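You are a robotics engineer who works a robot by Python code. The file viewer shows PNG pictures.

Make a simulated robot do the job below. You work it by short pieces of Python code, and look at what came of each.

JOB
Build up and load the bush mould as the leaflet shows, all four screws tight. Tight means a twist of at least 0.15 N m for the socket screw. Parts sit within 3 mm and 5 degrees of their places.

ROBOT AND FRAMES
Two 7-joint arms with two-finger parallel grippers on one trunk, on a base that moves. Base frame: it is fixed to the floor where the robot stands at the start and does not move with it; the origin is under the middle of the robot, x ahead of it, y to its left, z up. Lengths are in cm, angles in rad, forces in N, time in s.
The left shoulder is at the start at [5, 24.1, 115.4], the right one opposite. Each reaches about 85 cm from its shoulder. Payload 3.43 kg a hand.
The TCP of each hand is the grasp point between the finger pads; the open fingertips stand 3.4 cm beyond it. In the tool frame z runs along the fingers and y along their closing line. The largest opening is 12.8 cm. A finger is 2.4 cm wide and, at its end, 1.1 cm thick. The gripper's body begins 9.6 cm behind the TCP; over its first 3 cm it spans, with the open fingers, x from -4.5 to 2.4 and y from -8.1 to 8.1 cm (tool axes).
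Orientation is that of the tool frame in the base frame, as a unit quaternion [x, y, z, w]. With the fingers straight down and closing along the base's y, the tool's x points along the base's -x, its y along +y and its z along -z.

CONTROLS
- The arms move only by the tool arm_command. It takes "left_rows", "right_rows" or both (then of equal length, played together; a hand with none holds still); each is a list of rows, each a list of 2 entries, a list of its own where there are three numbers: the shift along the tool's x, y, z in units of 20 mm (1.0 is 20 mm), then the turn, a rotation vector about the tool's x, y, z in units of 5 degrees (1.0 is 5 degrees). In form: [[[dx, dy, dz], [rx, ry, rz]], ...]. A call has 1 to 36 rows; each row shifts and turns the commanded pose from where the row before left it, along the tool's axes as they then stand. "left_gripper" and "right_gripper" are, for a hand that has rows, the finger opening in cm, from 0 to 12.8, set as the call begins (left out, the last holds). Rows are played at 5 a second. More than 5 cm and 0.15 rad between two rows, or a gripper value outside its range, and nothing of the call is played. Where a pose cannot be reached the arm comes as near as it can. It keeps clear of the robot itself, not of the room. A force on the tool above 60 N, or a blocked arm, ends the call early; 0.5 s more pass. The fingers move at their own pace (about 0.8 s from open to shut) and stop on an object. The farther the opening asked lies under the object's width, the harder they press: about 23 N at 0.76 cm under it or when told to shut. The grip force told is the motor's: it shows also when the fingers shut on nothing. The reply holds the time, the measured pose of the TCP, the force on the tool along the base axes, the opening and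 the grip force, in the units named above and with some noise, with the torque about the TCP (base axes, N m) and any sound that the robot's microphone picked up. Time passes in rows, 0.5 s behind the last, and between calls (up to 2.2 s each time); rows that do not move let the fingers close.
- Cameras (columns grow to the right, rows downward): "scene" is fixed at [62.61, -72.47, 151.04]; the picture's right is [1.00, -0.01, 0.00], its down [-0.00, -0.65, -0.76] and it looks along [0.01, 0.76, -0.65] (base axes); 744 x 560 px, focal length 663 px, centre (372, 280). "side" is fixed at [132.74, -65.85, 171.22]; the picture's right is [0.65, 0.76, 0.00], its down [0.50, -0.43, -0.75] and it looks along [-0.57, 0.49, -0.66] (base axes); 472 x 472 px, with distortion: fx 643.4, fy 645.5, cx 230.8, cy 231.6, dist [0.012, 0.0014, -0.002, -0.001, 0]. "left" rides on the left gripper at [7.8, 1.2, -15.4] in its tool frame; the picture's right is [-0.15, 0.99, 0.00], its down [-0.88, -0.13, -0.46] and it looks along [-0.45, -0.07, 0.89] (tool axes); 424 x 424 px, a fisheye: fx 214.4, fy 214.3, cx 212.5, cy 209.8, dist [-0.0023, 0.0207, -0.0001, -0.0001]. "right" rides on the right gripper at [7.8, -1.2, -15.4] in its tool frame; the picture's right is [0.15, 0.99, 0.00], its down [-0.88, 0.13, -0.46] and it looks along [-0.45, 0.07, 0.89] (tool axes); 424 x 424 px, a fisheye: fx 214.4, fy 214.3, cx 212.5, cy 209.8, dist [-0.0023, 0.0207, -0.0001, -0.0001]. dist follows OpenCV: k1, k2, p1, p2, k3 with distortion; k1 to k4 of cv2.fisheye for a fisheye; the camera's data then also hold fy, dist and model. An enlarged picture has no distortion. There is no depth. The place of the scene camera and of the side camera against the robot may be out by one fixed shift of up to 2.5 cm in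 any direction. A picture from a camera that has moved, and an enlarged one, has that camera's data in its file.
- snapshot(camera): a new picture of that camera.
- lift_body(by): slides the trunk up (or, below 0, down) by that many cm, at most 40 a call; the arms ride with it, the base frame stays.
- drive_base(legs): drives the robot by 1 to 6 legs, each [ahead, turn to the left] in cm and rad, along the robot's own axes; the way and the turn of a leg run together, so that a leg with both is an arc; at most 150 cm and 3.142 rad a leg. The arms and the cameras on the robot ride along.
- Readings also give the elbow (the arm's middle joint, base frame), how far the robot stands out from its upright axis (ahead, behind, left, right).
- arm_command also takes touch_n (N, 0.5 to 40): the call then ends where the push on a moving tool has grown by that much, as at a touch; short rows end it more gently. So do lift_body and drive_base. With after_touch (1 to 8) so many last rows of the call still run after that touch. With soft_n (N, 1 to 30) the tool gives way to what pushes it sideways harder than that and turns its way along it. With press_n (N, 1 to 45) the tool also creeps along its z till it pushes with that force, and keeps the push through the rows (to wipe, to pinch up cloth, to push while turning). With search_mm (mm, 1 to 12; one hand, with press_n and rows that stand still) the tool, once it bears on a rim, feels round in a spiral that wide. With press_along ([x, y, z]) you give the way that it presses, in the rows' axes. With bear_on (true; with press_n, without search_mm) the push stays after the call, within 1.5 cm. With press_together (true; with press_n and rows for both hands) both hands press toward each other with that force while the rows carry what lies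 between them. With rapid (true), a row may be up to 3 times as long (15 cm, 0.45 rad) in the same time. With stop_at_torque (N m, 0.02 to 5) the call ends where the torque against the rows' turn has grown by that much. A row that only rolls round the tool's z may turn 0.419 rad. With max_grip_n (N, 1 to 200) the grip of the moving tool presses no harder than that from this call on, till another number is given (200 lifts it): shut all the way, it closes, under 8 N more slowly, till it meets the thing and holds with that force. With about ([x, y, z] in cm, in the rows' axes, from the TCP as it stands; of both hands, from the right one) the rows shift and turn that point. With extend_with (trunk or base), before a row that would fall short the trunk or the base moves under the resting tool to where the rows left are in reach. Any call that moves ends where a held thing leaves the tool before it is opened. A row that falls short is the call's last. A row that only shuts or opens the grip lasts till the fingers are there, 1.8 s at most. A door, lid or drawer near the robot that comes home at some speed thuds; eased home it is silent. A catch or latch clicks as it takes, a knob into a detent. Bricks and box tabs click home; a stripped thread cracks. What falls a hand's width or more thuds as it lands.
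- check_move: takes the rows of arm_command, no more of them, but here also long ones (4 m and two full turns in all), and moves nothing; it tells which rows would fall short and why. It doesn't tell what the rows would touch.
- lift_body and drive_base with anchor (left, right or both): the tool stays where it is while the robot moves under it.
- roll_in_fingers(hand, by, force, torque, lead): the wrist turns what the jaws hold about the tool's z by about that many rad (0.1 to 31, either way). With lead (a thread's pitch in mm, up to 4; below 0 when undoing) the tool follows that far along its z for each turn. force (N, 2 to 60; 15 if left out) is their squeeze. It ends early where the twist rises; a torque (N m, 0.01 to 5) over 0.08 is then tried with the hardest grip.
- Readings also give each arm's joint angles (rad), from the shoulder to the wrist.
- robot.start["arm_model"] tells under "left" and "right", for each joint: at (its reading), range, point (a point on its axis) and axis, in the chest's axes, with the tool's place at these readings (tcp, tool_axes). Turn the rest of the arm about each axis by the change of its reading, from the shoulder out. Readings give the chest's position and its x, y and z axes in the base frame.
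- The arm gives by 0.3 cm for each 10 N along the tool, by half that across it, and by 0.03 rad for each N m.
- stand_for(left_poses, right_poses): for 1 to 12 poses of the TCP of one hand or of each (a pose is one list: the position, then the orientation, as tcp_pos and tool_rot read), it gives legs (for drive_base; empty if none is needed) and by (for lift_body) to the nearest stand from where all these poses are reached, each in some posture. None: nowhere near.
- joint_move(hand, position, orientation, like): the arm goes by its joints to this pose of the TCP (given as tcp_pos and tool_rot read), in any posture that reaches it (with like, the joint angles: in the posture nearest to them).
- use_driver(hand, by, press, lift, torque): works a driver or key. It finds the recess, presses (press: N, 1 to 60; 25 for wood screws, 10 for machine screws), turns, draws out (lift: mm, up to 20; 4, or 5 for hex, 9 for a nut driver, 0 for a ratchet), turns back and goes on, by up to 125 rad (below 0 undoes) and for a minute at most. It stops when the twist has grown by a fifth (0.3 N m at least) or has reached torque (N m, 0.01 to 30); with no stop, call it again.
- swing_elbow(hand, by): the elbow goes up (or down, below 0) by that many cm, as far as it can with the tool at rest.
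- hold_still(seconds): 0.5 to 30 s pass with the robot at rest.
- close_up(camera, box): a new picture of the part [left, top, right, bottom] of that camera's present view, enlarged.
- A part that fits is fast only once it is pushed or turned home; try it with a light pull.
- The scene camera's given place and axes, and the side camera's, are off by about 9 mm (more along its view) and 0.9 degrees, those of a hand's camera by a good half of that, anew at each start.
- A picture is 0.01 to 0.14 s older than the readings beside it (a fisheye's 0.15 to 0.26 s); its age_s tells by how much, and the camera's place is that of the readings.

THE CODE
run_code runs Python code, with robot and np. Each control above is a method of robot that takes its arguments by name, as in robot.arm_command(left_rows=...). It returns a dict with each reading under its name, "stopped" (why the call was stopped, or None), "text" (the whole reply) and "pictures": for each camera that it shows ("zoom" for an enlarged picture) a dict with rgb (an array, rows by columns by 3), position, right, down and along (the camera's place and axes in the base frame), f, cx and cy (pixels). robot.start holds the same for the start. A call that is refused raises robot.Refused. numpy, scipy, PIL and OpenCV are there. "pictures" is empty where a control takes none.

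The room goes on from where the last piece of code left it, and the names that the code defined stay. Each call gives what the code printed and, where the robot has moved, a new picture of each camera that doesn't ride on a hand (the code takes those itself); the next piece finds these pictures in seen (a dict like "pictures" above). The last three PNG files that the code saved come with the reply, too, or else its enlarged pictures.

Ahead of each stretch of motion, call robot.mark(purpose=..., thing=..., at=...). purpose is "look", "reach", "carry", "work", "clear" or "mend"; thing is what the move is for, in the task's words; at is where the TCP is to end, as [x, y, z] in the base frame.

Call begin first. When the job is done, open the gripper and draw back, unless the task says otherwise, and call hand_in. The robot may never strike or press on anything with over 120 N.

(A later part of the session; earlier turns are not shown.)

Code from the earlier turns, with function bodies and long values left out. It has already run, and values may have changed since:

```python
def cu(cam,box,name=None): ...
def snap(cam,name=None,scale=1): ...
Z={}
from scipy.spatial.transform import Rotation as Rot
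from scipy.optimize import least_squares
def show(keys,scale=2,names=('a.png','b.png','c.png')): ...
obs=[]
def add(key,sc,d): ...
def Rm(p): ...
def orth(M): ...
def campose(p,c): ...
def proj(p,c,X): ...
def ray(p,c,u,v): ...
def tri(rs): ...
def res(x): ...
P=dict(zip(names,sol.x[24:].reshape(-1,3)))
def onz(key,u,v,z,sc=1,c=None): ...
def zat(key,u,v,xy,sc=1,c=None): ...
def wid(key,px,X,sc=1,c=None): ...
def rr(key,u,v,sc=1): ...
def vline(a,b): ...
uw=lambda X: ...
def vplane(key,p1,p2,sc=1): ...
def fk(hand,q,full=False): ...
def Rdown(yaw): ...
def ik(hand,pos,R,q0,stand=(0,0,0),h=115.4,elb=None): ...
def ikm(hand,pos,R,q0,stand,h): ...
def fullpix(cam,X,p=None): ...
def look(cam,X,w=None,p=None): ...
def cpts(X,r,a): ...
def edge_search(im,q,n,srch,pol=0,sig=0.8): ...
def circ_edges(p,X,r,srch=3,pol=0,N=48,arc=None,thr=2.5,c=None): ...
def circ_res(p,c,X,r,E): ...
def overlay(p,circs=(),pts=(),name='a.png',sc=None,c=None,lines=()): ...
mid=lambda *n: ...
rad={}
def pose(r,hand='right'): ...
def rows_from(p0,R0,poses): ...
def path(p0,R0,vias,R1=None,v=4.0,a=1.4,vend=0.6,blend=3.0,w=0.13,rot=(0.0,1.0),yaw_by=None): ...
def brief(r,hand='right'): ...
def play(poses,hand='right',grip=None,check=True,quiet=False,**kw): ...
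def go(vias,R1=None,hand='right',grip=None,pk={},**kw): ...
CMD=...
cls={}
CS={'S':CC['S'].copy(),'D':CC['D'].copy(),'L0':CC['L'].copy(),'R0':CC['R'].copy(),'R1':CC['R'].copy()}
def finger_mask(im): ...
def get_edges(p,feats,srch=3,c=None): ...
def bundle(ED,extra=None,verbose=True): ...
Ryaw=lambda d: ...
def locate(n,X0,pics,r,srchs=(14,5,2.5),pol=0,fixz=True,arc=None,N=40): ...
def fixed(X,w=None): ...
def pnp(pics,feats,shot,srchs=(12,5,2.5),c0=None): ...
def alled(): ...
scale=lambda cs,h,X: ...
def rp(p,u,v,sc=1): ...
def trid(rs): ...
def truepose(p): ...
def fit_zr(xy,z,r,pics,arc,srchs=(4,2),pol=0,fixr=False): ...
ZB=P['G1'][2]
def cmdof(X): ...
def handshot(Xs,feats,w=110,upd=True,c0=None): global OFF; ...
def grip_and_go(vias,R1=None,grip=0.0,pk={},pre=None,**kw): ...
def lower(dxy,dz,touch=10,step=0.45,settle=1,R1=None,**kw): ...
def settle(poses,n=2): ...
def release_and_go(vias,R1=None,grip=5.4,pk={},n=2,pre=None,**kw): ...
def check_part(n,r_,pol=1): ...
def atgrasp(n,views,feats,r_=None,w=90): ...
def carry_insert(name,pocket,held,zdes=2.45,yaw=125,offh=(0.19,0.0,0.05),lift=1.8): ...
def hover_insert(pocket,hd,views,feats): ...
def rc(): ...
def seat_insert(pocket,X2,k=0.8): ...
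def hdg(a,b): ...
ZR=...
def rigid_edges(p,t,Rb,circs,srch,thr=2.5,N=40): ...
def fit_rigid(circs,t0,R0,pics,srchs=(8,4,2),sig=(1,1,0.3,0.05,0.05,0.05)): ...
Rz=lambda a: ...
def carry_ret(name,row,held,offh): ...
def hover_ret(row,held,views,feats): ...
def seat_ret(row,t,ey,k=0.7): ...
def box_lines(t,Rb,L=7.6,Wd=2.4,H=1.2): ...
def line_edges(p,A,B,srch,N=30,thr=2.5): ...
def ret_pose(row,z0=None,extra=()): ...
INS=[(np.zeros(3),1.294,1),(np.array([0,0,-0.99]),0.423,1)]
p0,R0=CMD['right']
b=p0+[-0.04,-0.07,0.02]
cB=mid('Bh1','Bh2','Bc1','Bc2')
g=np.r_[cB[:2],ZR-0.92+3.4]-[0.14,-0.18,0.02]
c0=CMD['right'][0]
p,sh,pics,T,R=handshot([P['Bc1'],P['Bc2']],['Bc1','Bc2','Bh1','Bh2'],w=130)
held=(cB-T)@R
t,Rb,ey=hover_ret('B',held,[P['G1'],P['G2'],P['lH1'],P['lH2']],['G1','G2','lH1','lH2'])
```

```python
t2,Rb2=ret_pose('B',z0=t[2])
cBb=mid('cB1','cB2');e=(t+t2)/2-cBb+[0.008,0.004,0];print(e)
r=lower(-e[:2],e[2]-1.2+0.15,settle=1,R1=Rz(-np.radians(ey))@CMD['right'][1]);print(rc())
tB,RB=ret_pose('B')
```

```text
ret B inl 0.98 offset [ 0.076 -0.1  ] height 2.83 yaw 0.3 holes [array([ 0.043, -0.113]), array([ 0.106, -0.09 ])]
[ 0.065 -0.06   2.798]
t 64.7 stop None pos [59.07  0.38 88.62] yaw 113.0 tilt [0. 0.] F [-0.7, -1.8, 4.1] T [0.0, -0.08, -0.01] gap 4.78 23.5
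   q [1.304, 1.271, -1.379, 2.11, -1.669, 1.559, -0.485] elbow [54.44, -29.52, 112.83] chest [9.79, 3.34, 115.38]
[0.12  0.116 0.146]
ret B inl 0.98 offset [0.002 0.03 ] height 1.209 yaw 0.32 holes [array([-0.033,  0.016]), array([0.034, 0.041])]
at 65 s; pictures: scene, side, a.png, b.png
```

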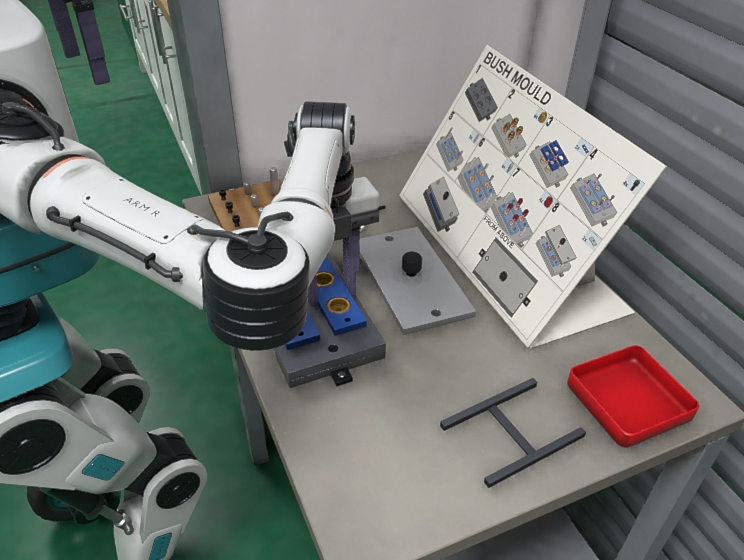

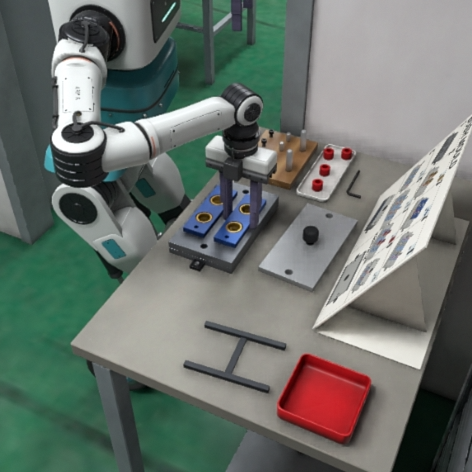

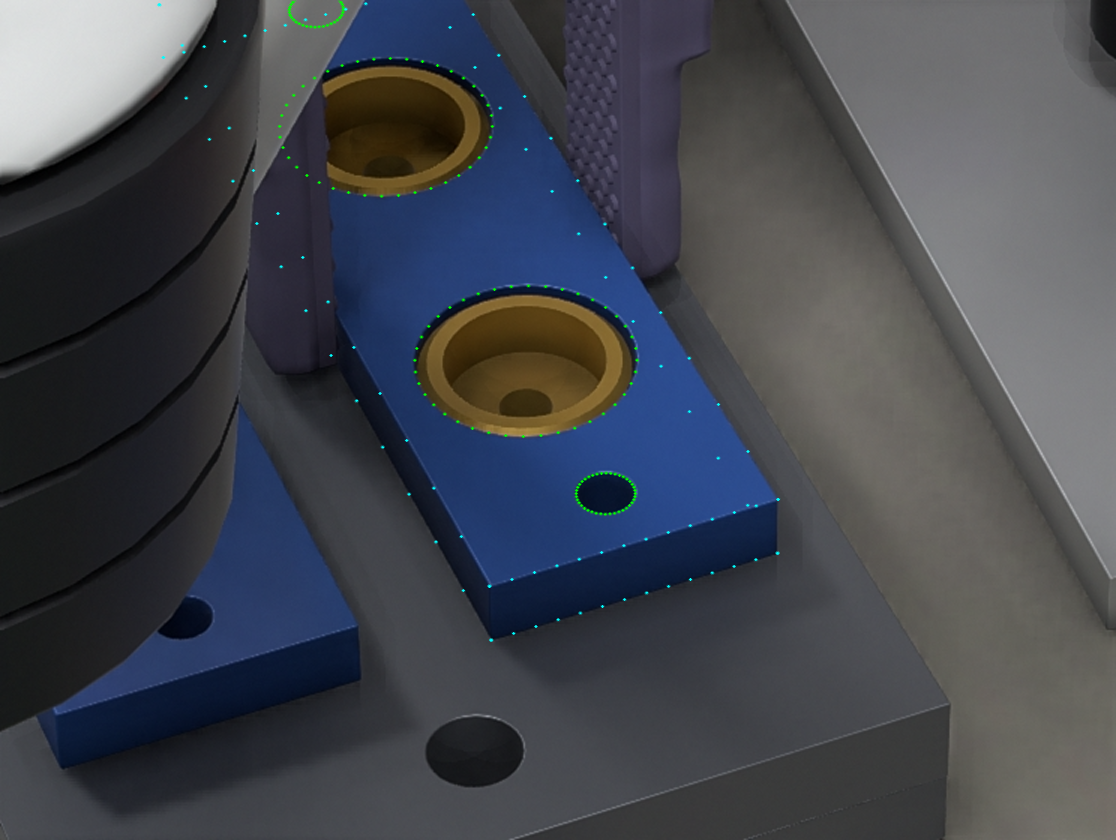

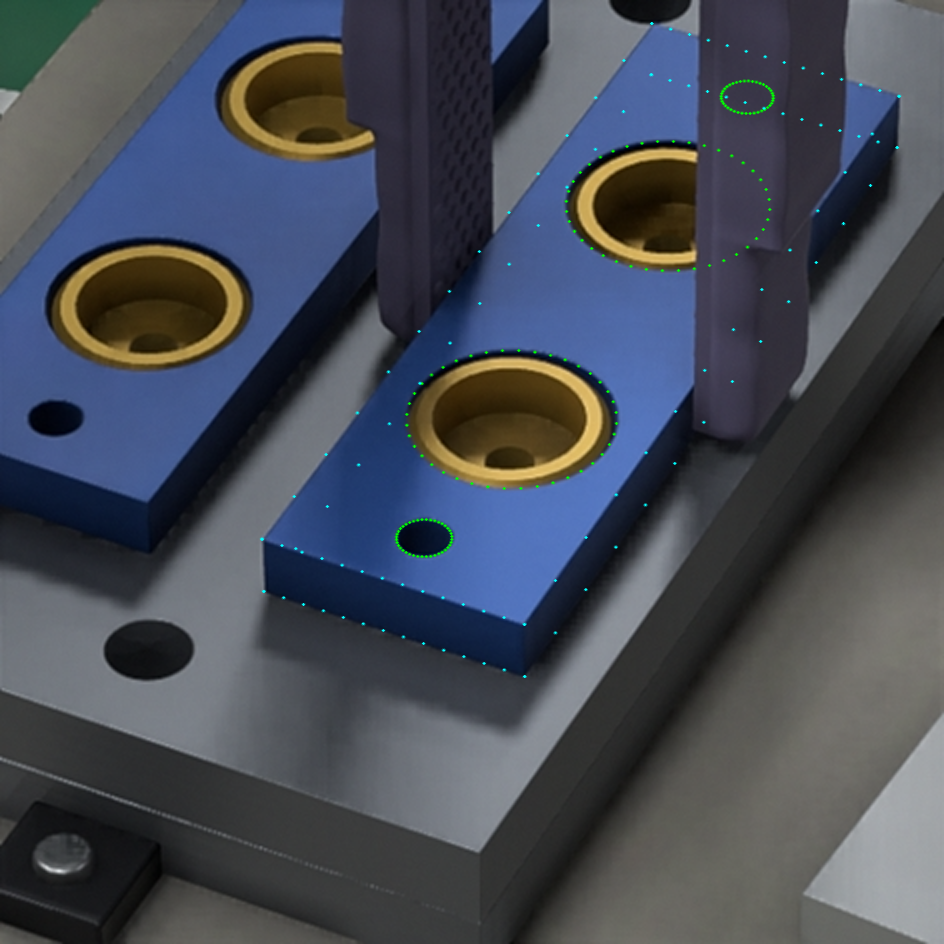

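```python
sk={'S':'S','D':'D','L':'L0','R':'R0'}
for n in ['p1','p2','p3','p4','g1','g2','knob','wFL','wNL','wNR','lFL','lNL','lFR']:
    P[n]=tri([ray(Z[k],CS[sk[k[0]]],u,v) for k,m,u,v in obs if m==n]);print(n,P[n],uw(P[n]))
for n in ['s1','s4','r1','r2']: print(n,P[n],uw(P[n]))
def rr2(key,u,v,sc=1): return ray(Z[key],CS[sk[key[0]]],(u+.5)/sc,(v+.5)/sc)
for a,b in [(rr2('L_post',847,690,2),rr2('S_post',262,380)),(rr2('L_post',847,690,2),rr2('D_post',394,300,2)),(rr2('L_post',700,847,2),rr2('S_post',325,230)),(rr2('L_post',700,847,2),rr2('D_post',518,300,2))]: print('post',uw(vline(a,b)))
ZS=P['s4'][2]
g=np.r_[P['s4'][:2],ZS-0.68+3.4]-[0.2,-0.05,0.08];c0=CMD['right'][0]
robot.mark(purpose='reach',thing='first socket screw',at=list(map(float,g)))
r=release_and_go([c0+[0,0,3.8],np.r_[g[:2],92.4],g+[0,0,2.2]],Ryaw(180),grip=5.5,pk=dict(blend=[1.8,1.4],vend=0.4,rot=(0.15,0.95)));print('  read-cmd',rc())
scr=['s1','s2','s3','s4']
p,sh,pics,T,R=handshot([P['G1'],mid('s3','s4'),mid('s1','s2'),mid('r3','r4'),mid('r1','r2')],['G1','r1','r2','r3','r4']+scr,w=90)
cs=[(P[n],rad[n]) for n in scr+['p1','p2','p3','p4','g1','g2']]
overlay(pics[1],cs,c=CS[sh],name='a.png');overlay(pics[2],cs,c=CS[sh],name='b.png');snap('right','c.png',2);RK=(p,sh,pics)
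```

```text
p1 [43.26  29.673 85.893] [51.393 10.521]
p2 [45.005 25.589 85.917] [51.413  6.08 ]
p3 [46.754 21.539 85.903] [51.449  1.668]
p4 [48.504 17.5   85.915] [51.492 -2.734]
g1 [48.274 29.424 89.11 ] [55.916  8.342]
g2 [51.785 21.256 89.136] [55.975 -0.548]
knob [71.503  7.874 86.488] [ 68.94  -20.544]
wFL [36.113 29.098 83.881] [44.585 12.769]
wNL [43.223 12.693 83.696] [44.757 -5.109]
wNR [55.729 18.076 83.77 ] [58.373 -5.011]
lFL [62.478 16.659 83.159] [64.04  -8.941]
lNL [69.773 -4.57  83.211] [ 62.508 -31.336]
lFR [73.313 20.412 83.217] [75.481 -9.695]
s1 [39.117 27.821 85.616] [46.856 10.425]
s4 [44.384 15.707 85.616] [46.999 -2.784]
r1 [55.886 36.455 84.509] [65.663 11.86 ]
r2 [53.121 33.288 84.509] [61.883 10.018]
post [46.234 18.298]
post [46.13  18.177]
post [52.302 18.372]
post [52.533 18.532]
t 70.1 stop None pos [44.05 15.83 90.49] yaw -157.04 tilt [ 0.02 -0.11] F [1.2, 0.4, 0.0] T [-0.03, -0.02, 0.01] gap 5.44 0.0
   q [1.388, 0.62, -1.422, 2.142, -1.676, 1.688, -1.386] elbow [59.24, -10.03, 110.95] chest [9.82, 3.34, 115.35]
  read-cmd [-0.134  0.073  0.034]
pnp R17 [-0.317  0.25  -0.314] [-5.057 -2.05  -4.884] n 96 inl 1.0 med 0.09
  true [44.425 15.733 90.569] off [ 0.242 -0.024  0.113] true-read [ 0.375 -0.097  0.079] rot err [-0.08  0.04  0.01]
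at 70 s; pictures: scene, side, a.png, b.png, c.png
```

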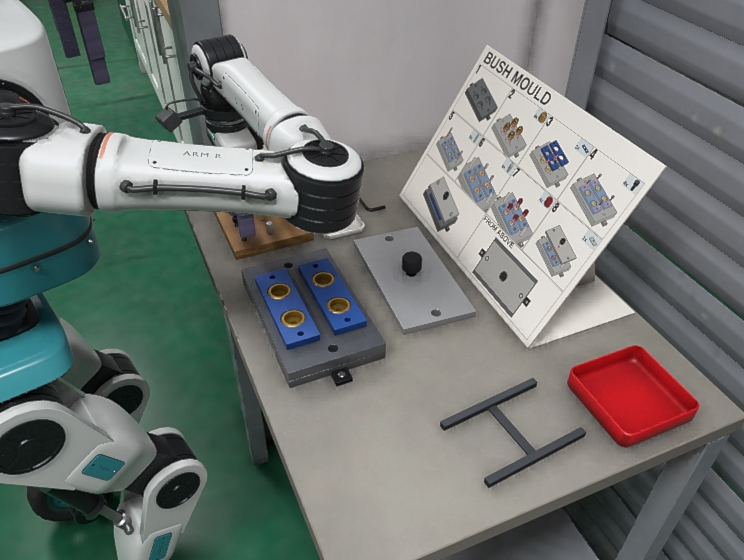

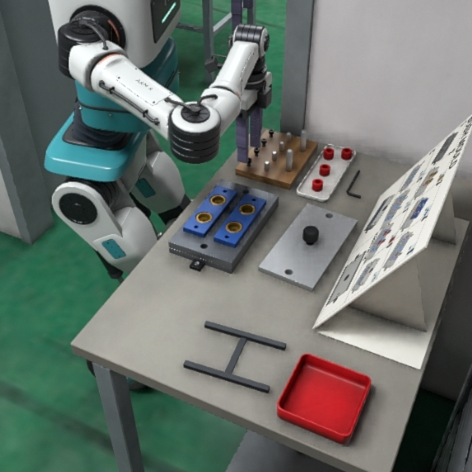

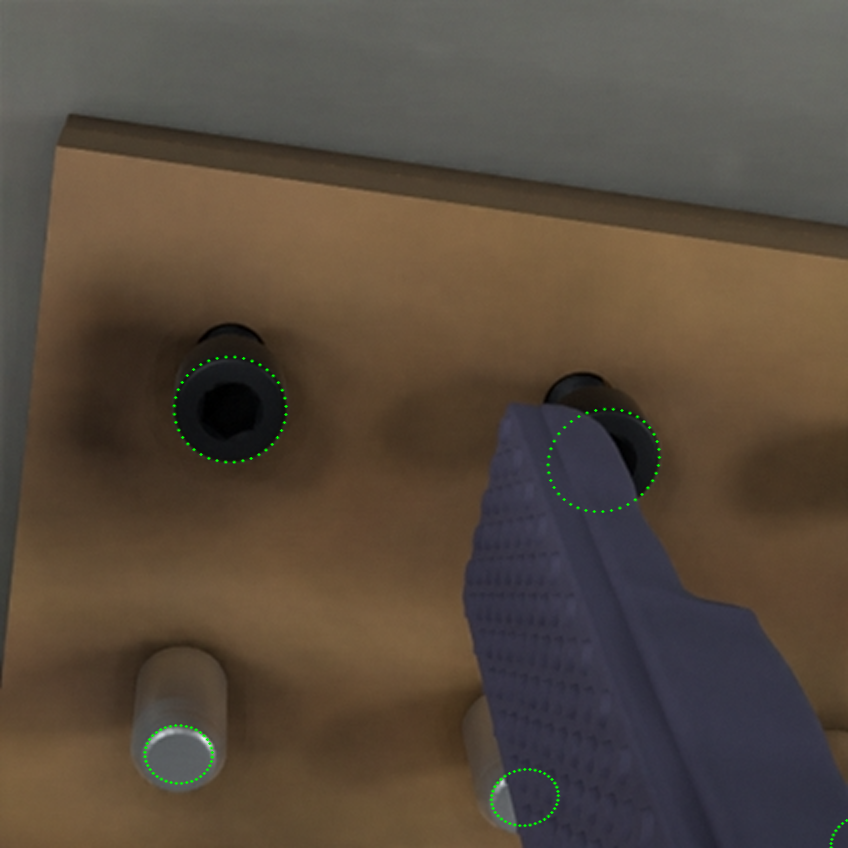

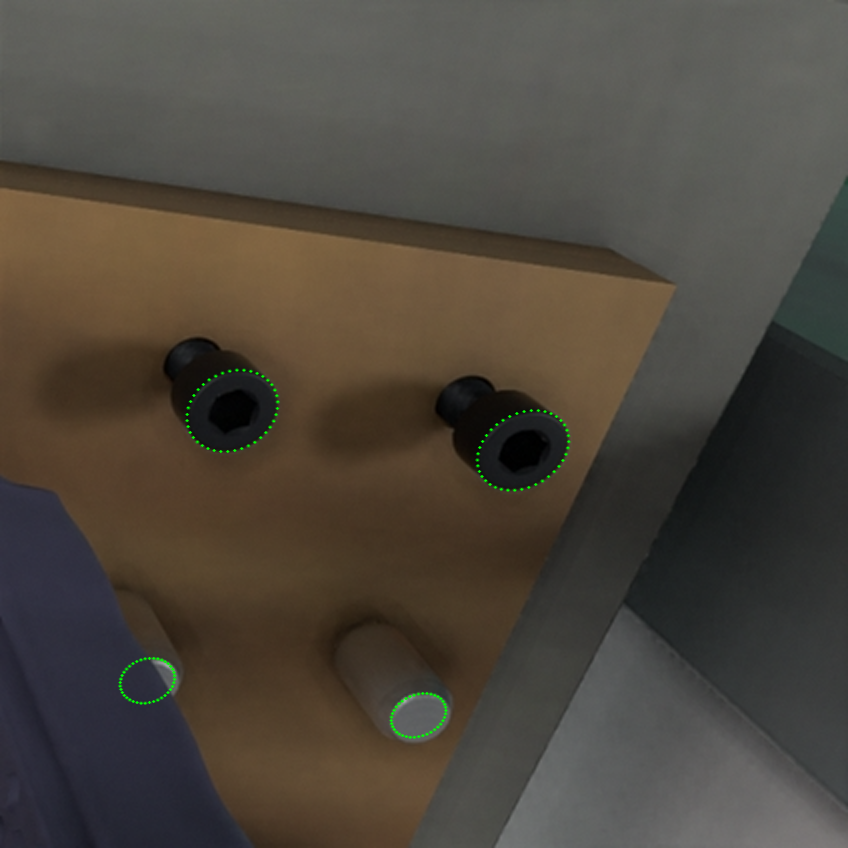

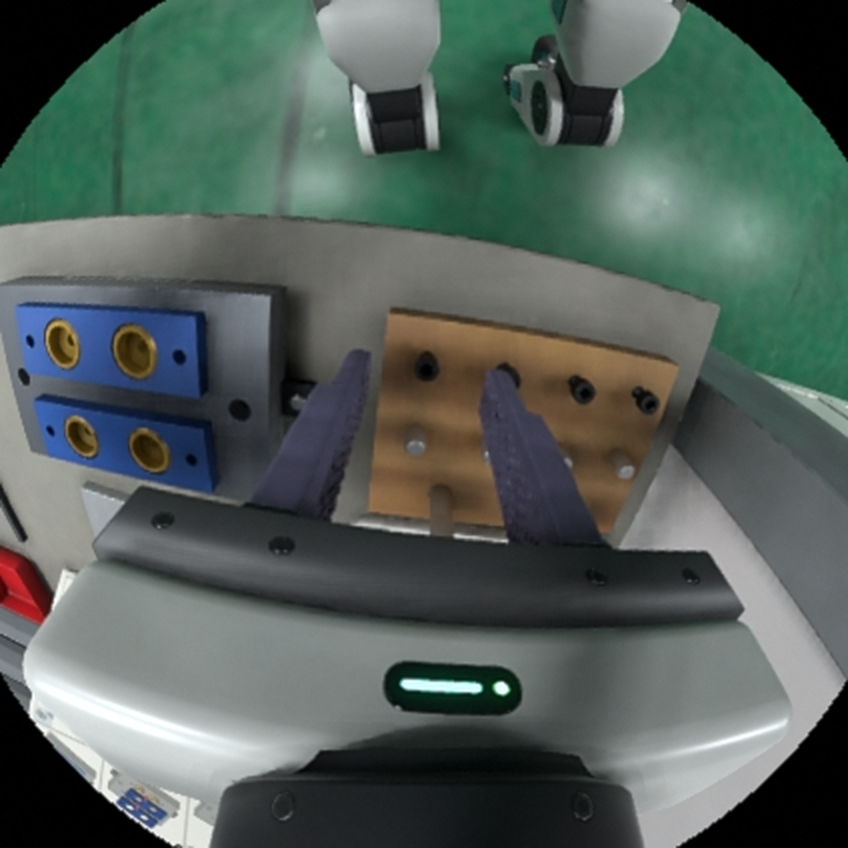

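```python
def reg_top(extra=()):
    for row in 'AB':
        t,Rb=ret_pose(row)
        for i,s in ((1,1),(2,-1)):
            n='H%s%d'%(row,i);P[n]=t+Rb@np.array([6.4*s,0,0]);rad[n]=0.456;cls[n]=('top','rhole')
    for n in ['cA1','cA2','cB1','cB2']:
        X=np.r_[P[n][:2],86.24];m='I'+n[1:]
        t_,R_=fit_rigid(INS,X,np.eye(3),fixed(X),srchs=(4,2),sig=(1,1,0.02,0.001,0.001,0.001));P[m]=t_;rad[m]=1.294;cls[m]=('top','redid');print(m,t_-P[n])
reg_top()
GD=0.72
g=cmdof(np.r_[P['s4'][:2],ZS-GD+3.4])
r=play(settle(path(*CMD['right'],[g],v=0.9,a=0.5,vend=0.3),1),grip=2.6)
def screw_in_tool(n,views,feats):
    p,sh,pics,T,R=handshot(views,feats,w=90)
    z=look('right',P[n],w=60,p=p);z['shot']=sh
    X=locate(n,P[n],[z],0.648,(8,2.5),pol=1,arc=(80,280));d=(X-T)@R;print('  in tool',d,'vs model',X-P[n])
    overlay(z,[(X,0.648)],c=CS[sh],name='a.png');return d
held=screw_in_tool('s4',[P['G1'],mid('s3','s4'),mid('s1','s2'),mid('IA1','HA1')],['G1','IA1','IB1','HA1','HB1']+scr)
```

```text
ret A inl 0.98 offset [-0.04   0.002] height 1.207 yaw -0.01 holes [array([-0.041, -0.002]), array([-0.043, -0.003])]
ret B inl 0.99 offset [0.004 0.031] height 1.212 yaw 0.29 holes [array([-0.029,  0.018]), array([0.033, 0.041])]
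rigid n 130 inl 0.98 med 0.12 dx [0.    0.037 0.005] drot [-0.085 -0.024 -0.   ]
IA1 [0.    0.037 1.212]
rigid n 134 inl 0.98 med 0.12 dx [0.019 0.018 0.005] drot [-0.045 -0.018 -0.   ]
IA2 [0.019 0.018 1.212]
rigid n 127 inl 0.91 med 0.12 dx [0.001 0.003 0.007] drot [-0.042 -0.028 -0.   ]
IB1 [0.001 0.003 1.214]
rigid n 142 inl 0.96 med 0.11 dx [-0.001  0.007  0.006] drot [-0.021 -0.006 -0.   ]
IB2 [-0.001  0.007  1.213]
t 71.4 stop None pos [44.03 15.88 88.32] yaw -157.04 tilt [ 0.02 -0.11] F [-0.1, -0.1, 0.5] T [-0.02, 0.0, -0.03] gap 2.55 0.0
   q [1.346, 0.621, -1.457, 2.138, -1.735, 1.655, -1.389] elbow [58.5, -10.27, 109.58] chest [9.82, 3.35, 115.35]
pnp R18 [-0.398  0.263 -0.341] [-4.943 -2.681 -3.888] n 305 inl 0.98 med 0.18
  true [44.307 15.693 88.318] off [ 0.165 -0.038  0.135] true-read [ 0.277 -0.187 -0.002] rot err [-0.    0.01 -0.01]
locate s4 [44.375 15.687 85.616] n 40 inl 1.0 med 0.33
  in tool [-0.061 -0.032  2.702] vs model [-0.008 -0.02  -0.   ]
at 71 s; pictures: scene, side, b.png, a.png
```

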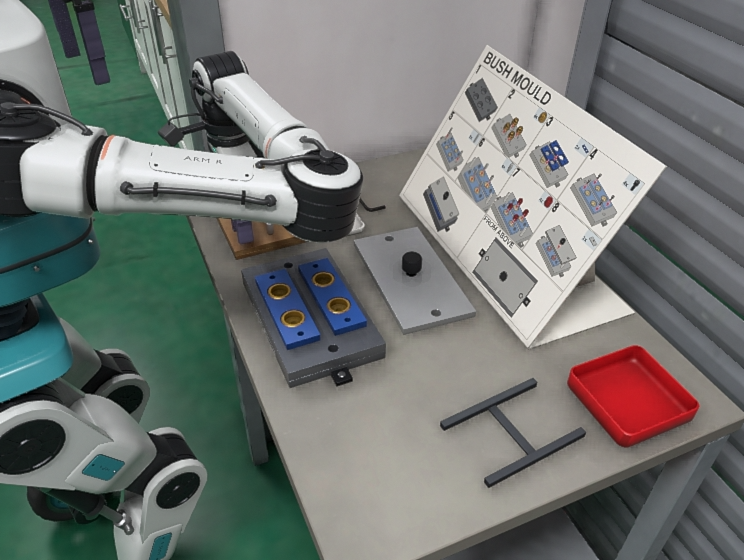

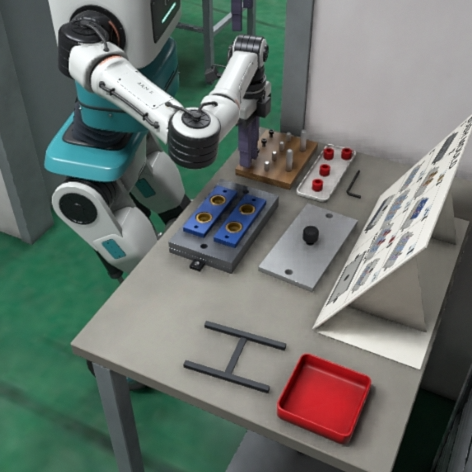

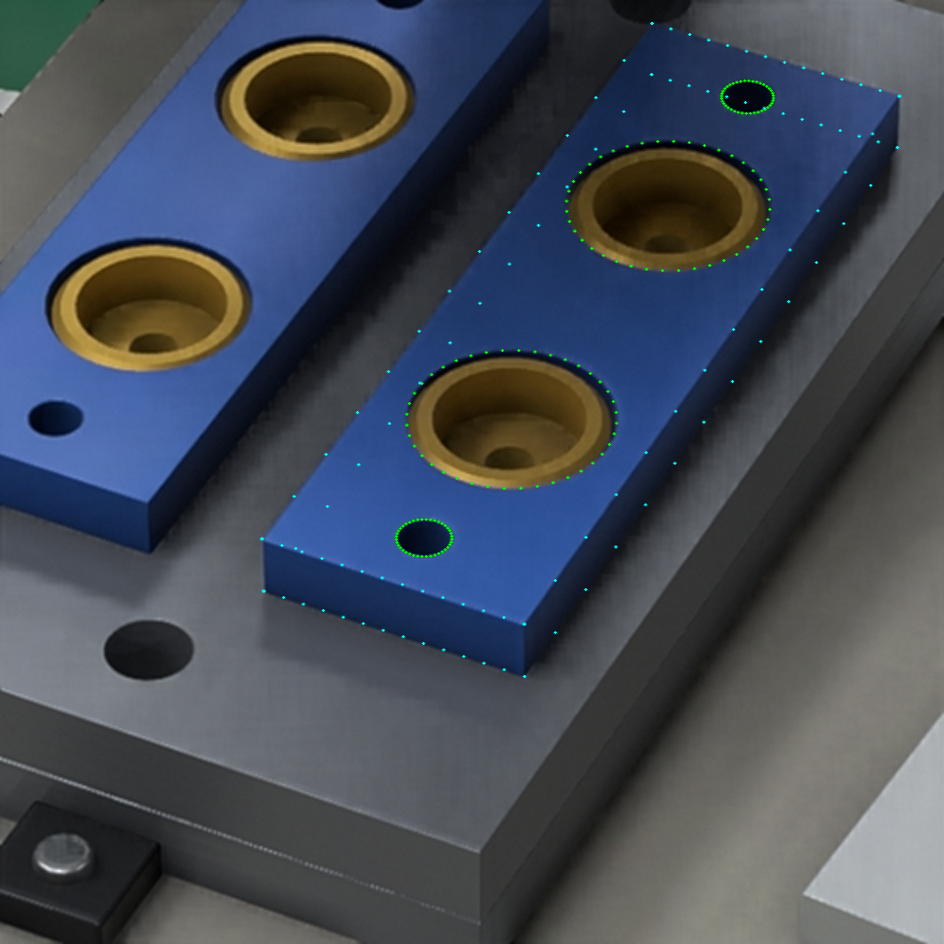

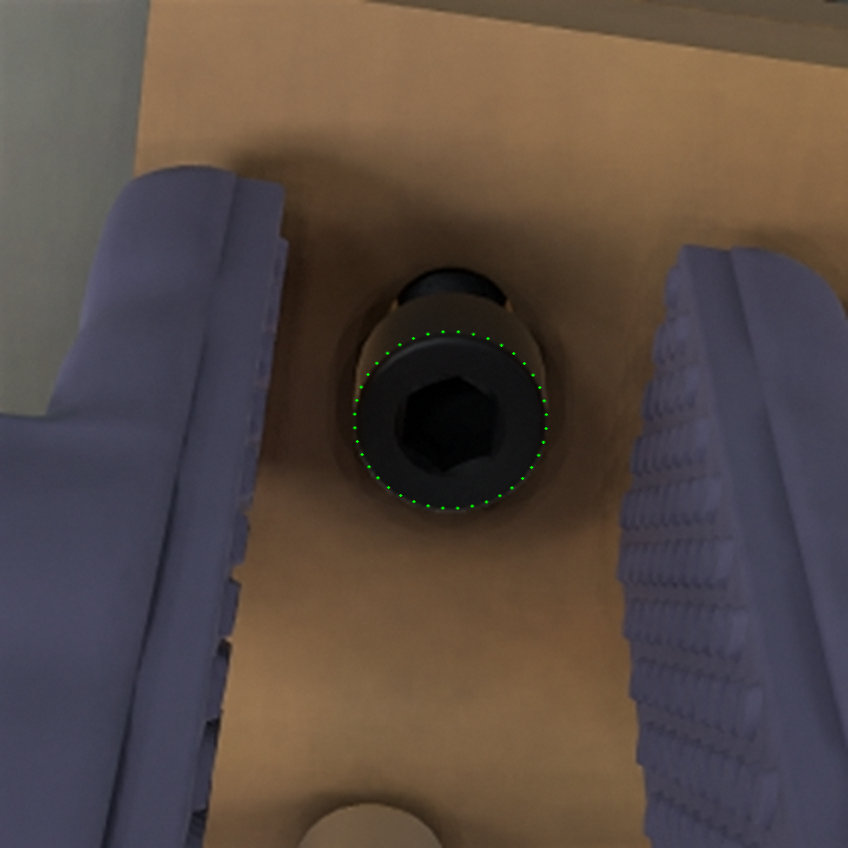

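```python
ZT=ZB+1.21
def carry_small(name,target,held,zdes,tipdepth,yaw,offh,clear,lift0=2.2,over=1.0,via=None):
    p0,R0=CMD['right'];d=R0@np.array([held[0],held[1],held[2]-zdes]);pre=[(p0+d,R0)]*2
    h=np.r_[target[:2],target[2]+clear+tipdepth+zdes]-offh
    robot.mark(purpose='carry',thing=name,at=list(map(float,h-[0,0,clear+1.0])))
    zt=max(h[2]+over,p0[2]+lift0+2.0);a=pre[-1][0]
    pts=[np.r_[a[:2],zt]]+(via or [])+[np.r_[h[:2],zt],h]
    poses=pre+path(a,R0,pts,Ryaw(yaw),blend=[min(2.0,zt-a[2]-lift0)]+[6]*len(via or [])+[max(0.8,zt-h[2])],vend=0.4,rot=(0.2,0.9))
    return play(settle(poses),grip=0.0)
r=carry_small('first socket screw into the retainer hole',P['HB1'],held,2.7,3.3,135,np.array([0.22,-0.05,0.1]),0.3)
topf=['G1','G2','HA1','HA2','HB1','HB2','IA1','IA2','IB1','IB2']
p,sh,pics,T,R=handshot([mid('G1','HA1'),mid('IA1','IA2'),mid('IB2','HB2')],[n for n in topf if n!='HB1'])
z=look('right',T+R@[0,0,4],w=60,p=p);z['shot']=sh;fx2=fixed(T+R@[0,0,4.5],w=50)
X=locate('head',T+R@[0,0,2.7],[z],0.648,(8,2.5),pol=1,arc=(110,250));print((X-T)@R,X-P['HB1'])
cs=[(X,0.648),(X-[0,0,2.8],0.4),(P['HB1'],0.456)]
overlay(z,cs,c=CS[sh],name='a.png');overlay(fx2[1],cs,name='b.png');overlay(fx2[0],cs,name='c.png')
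```

```text
t 75.2 stop None pos [56.45  6.17 92.64] yaw 157.85 tilt [ 0.23 -0.04] F [-0.4, 0.1, 0.4] T [0.01, 0.0, -0.02] gap 1.17 23.2
   q [1.407, 1.065, -1.342, 2.094, -1.6, 1.686, -1.086] elbow [57.46, -23.54, 112.77] chest [9.79, 3.34, 115.08]
pnp R19 [-0.11   0.311 -0.216] [-6.467 -5.301 -4.826] n 431 inl 0.99 med 0.15
  true [56.727  6.088 92.589] off [ 0.246 -0.002  0.144] true-read [ 0.277 -0.082 -0.051] rot err [-0.11 -0.12 -0.11]
locate head [56.809  6.052 89.889] n 24 inl 1.0 med 0.09
[-0.082  0.     2.7  ] [0.108 0.013 3.644]
at 75 s; pictures: scene, side, a.png, b.png, c.png
```

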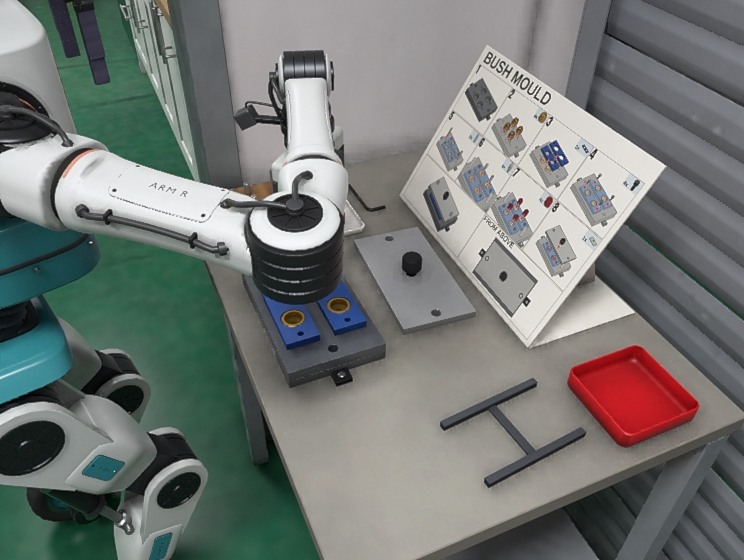

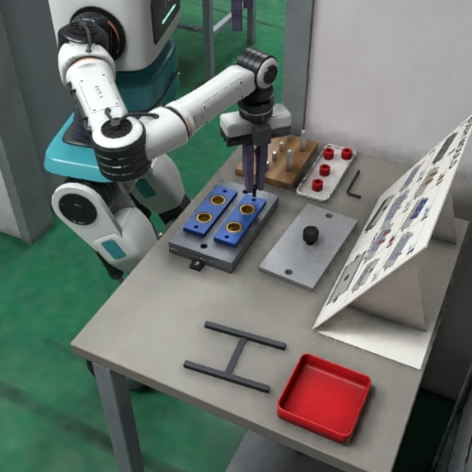

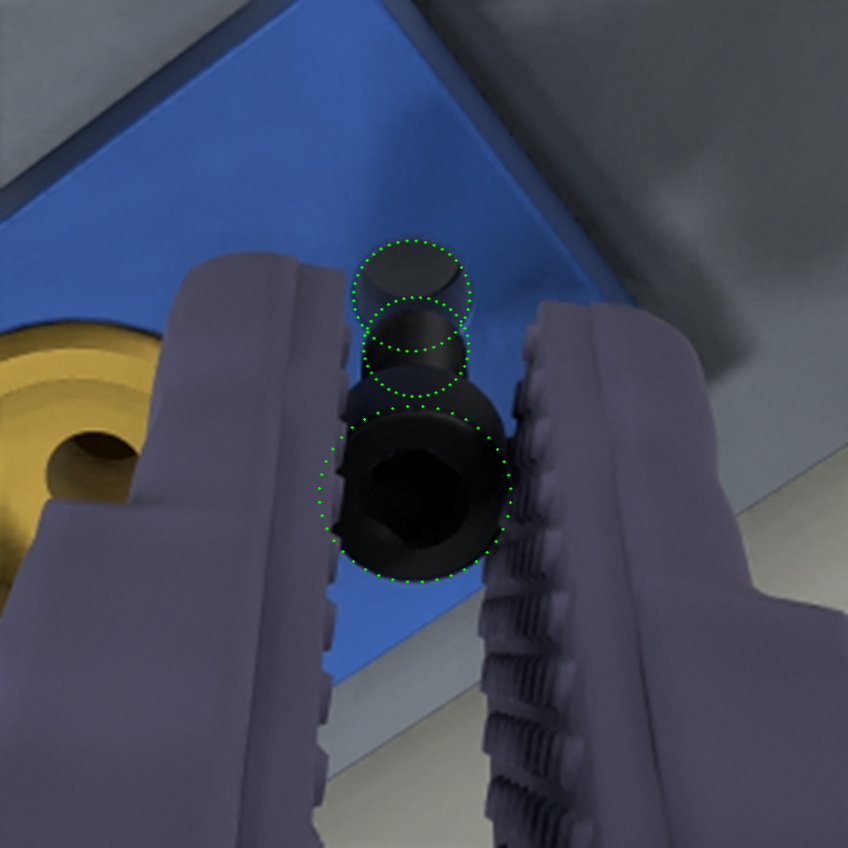

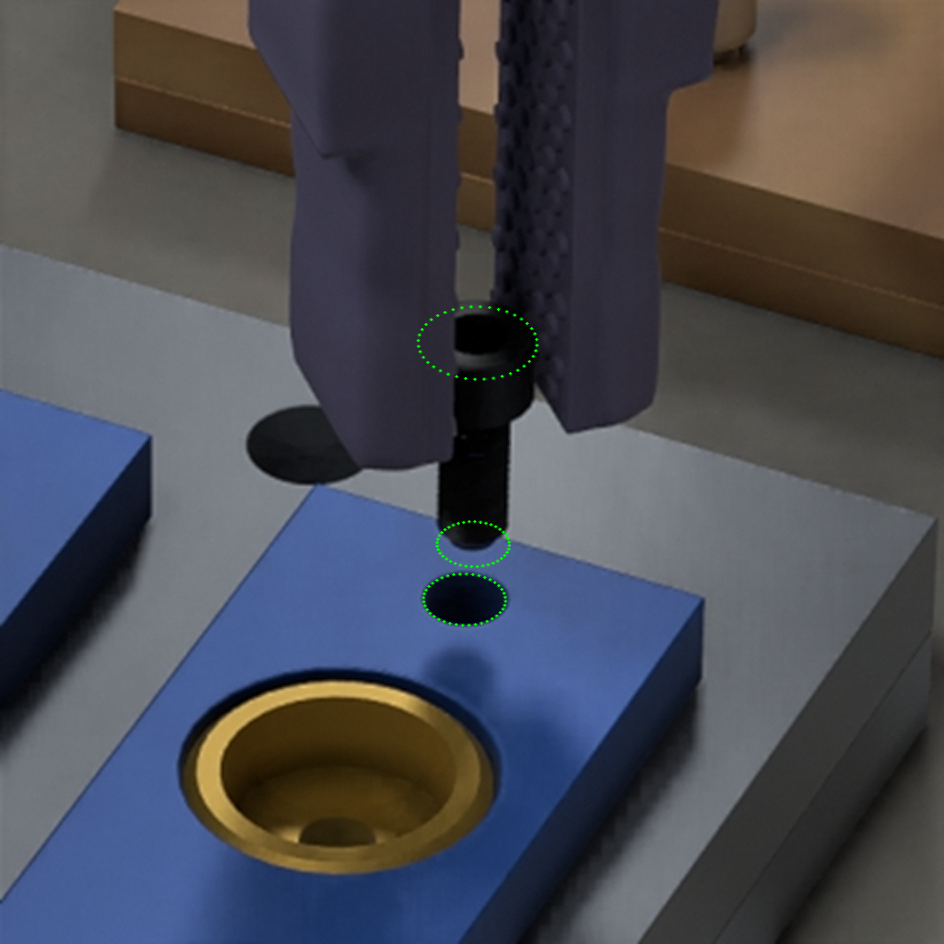

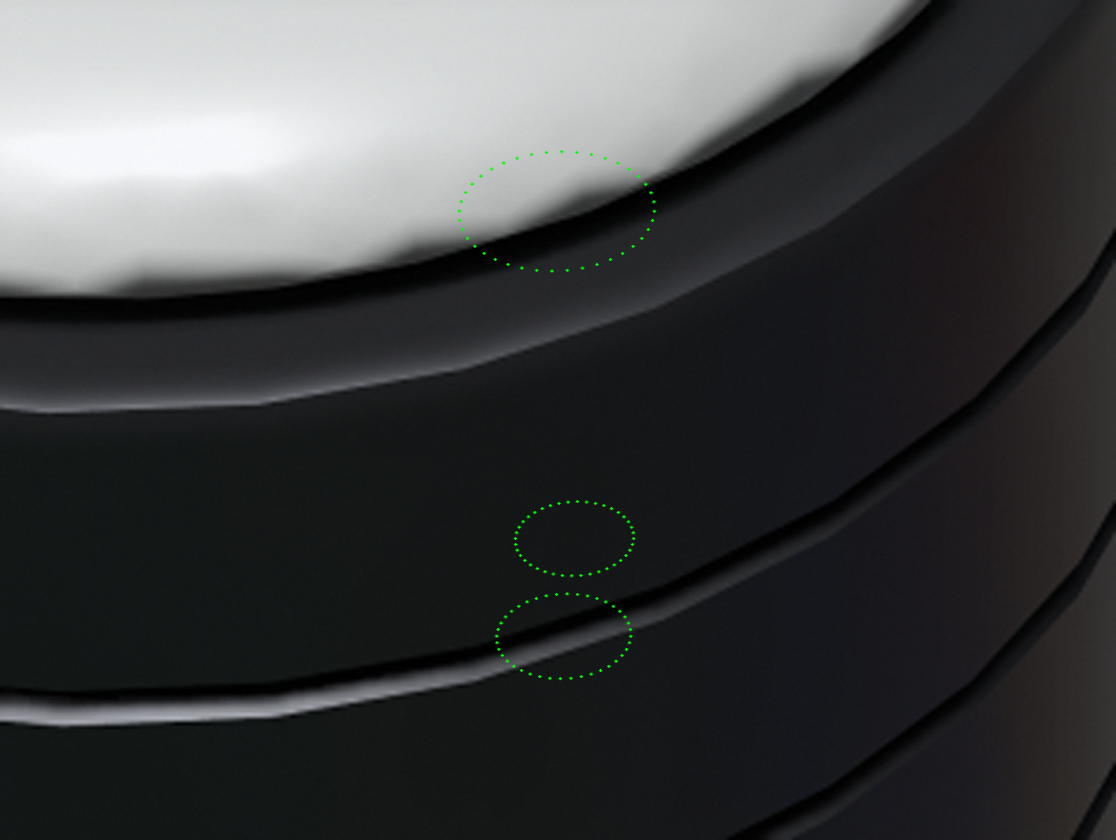

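```python
SCR_H=[(np.array([0,0,-0.03]),0.648,1,(115,245)),(np.array([0,0,-2.68]),0.395,1,(-65,65))]
SCR_D=[(np.array([0,0,-2.8]),0.28,1,(-50,50)),(np.array([0,0,-2.68]),0.395,1,(70,88)),(np.array([0,0,-2.68]),0.395,1,(-88,-70)),(np.array([0,0,-1.8]),0.395,1,(86,94)),(np.array([0,0,-1.8]),0.395,1,(-94,-86))]
def fit_multi(specs,t0,R0,srchs=(9,4,2),sig=(1,1,0.3,0.01,0.01,0.001)):
    x=np.zeros(6)
    for sr in srchs:
        Es=[e for p,circs in specs for e in rigid_edges(p,t0+x[:3],Rot.from_rotvec(x[3:]).as_matrix()@R0,circs,sr,thr=1.5,N=16)]
        def f(x):
            Rb=Rot.from_rotvec(x[3:]).as_matrix()@R0
            return np.r_[np.concatenate([((proj(p,CS[p['shot']],loc@Rb.T+t0+x[:3])-q)*n).sum(1) for p,loc,q,n in Es]),x/np.array(sig)*1.0]
        s=least_squares(f,x,loss='cauchy',f_scale=max(0.7,sr/4),x_scale=[1,1,1,.1,.1,.1]);x=s.x
    e=np.abs(s.fun[:-6]);print('multi n',len(e),'inl',(e<1).mean().round(2),'med',np.median(e).round(2),'dx',x[:3],'drot',np.degrees(x[3:]))
    return t0+x[:3],Rot.from_rotvec(x[3:]).as_matrix()@R0
FL=np.diag([1,-1,-1.])
t,Rb=fit_multi([(z,SCR_H),(fx2[1],SCR_D)],X,R@FL);tipp=t-2.8*Rb[:,2];aim=(P['HB1']+P['sB1'])/2
print('head in tool',(t-T)@R,'tip err',tipp-aim,'tip z',tipp[2])
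cs=[(t,0.648),(t-2.68*Rb[:,2],0.395),(tipp,0.28)]
overlay(z,cs,c=CS[sh],name='a.png');overlay(fx2[1],cs,name='b.png')
e=tipp-aim
if np.linalg.norm(e[:2])<0.2:
    r=lower(-e[:2],tipp[2]-ZB+0.45,touch=5,step=0.4,settle=1);print(r['text'][-300:] if r['stopped'] else '',rc())
    d=fixed(np.r_[aim[:2],87],w=50)[1];overlay(d,[(np.r_[aim[:2],ZB+2.8],0.648),(P['HB1'],0.456)],name='c.png')
```

```text
multi n 102 inl 0.89 med 0.35 dx [-0.052  0.015  0.133] drot [-0.302 -0.901 -0.   ]
head in tool [-0.029 -0.005  2.567] tip err [0.092 0.017 1.583] tip z 87.22246194333896
t 77.6 stop stopped in row 9 (right hand): the force on the tool changed by as much as was asked; the commanded pose now lies on the row's line, as far along as the tool got pos [56.34  6.26 90.22] yaw 157.85 tilt [0.36 0.05] F [0.1, 0.1, 0.4] T [0.03, 0.0, 0.04] gap 1.18 23.2
   q [1.356, 1.07, -1.365, 2.103, -1.655, 1.637, -1.084] elbow [57.37, -23.94, 112.01] chest [9.79, 3.34, 115.08]
.6, 28.0, 56.0, 56.8]
chest position: [9.79, 3.34, 115.08]
chest axes: [[0.7949, 0.6068, 0.0], [-0.6068, 0.7949, 0.0], [0.0, 0.0001, 1.0]]
stopped in row 9 (right hand): the force on the tool changed by as much as was asked; the commanded pose now lies on the row's line, as far along as the tool got [0. 0. 0.]
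at 78 s; pictures: scene, side, a.png, b.png, c.png
```

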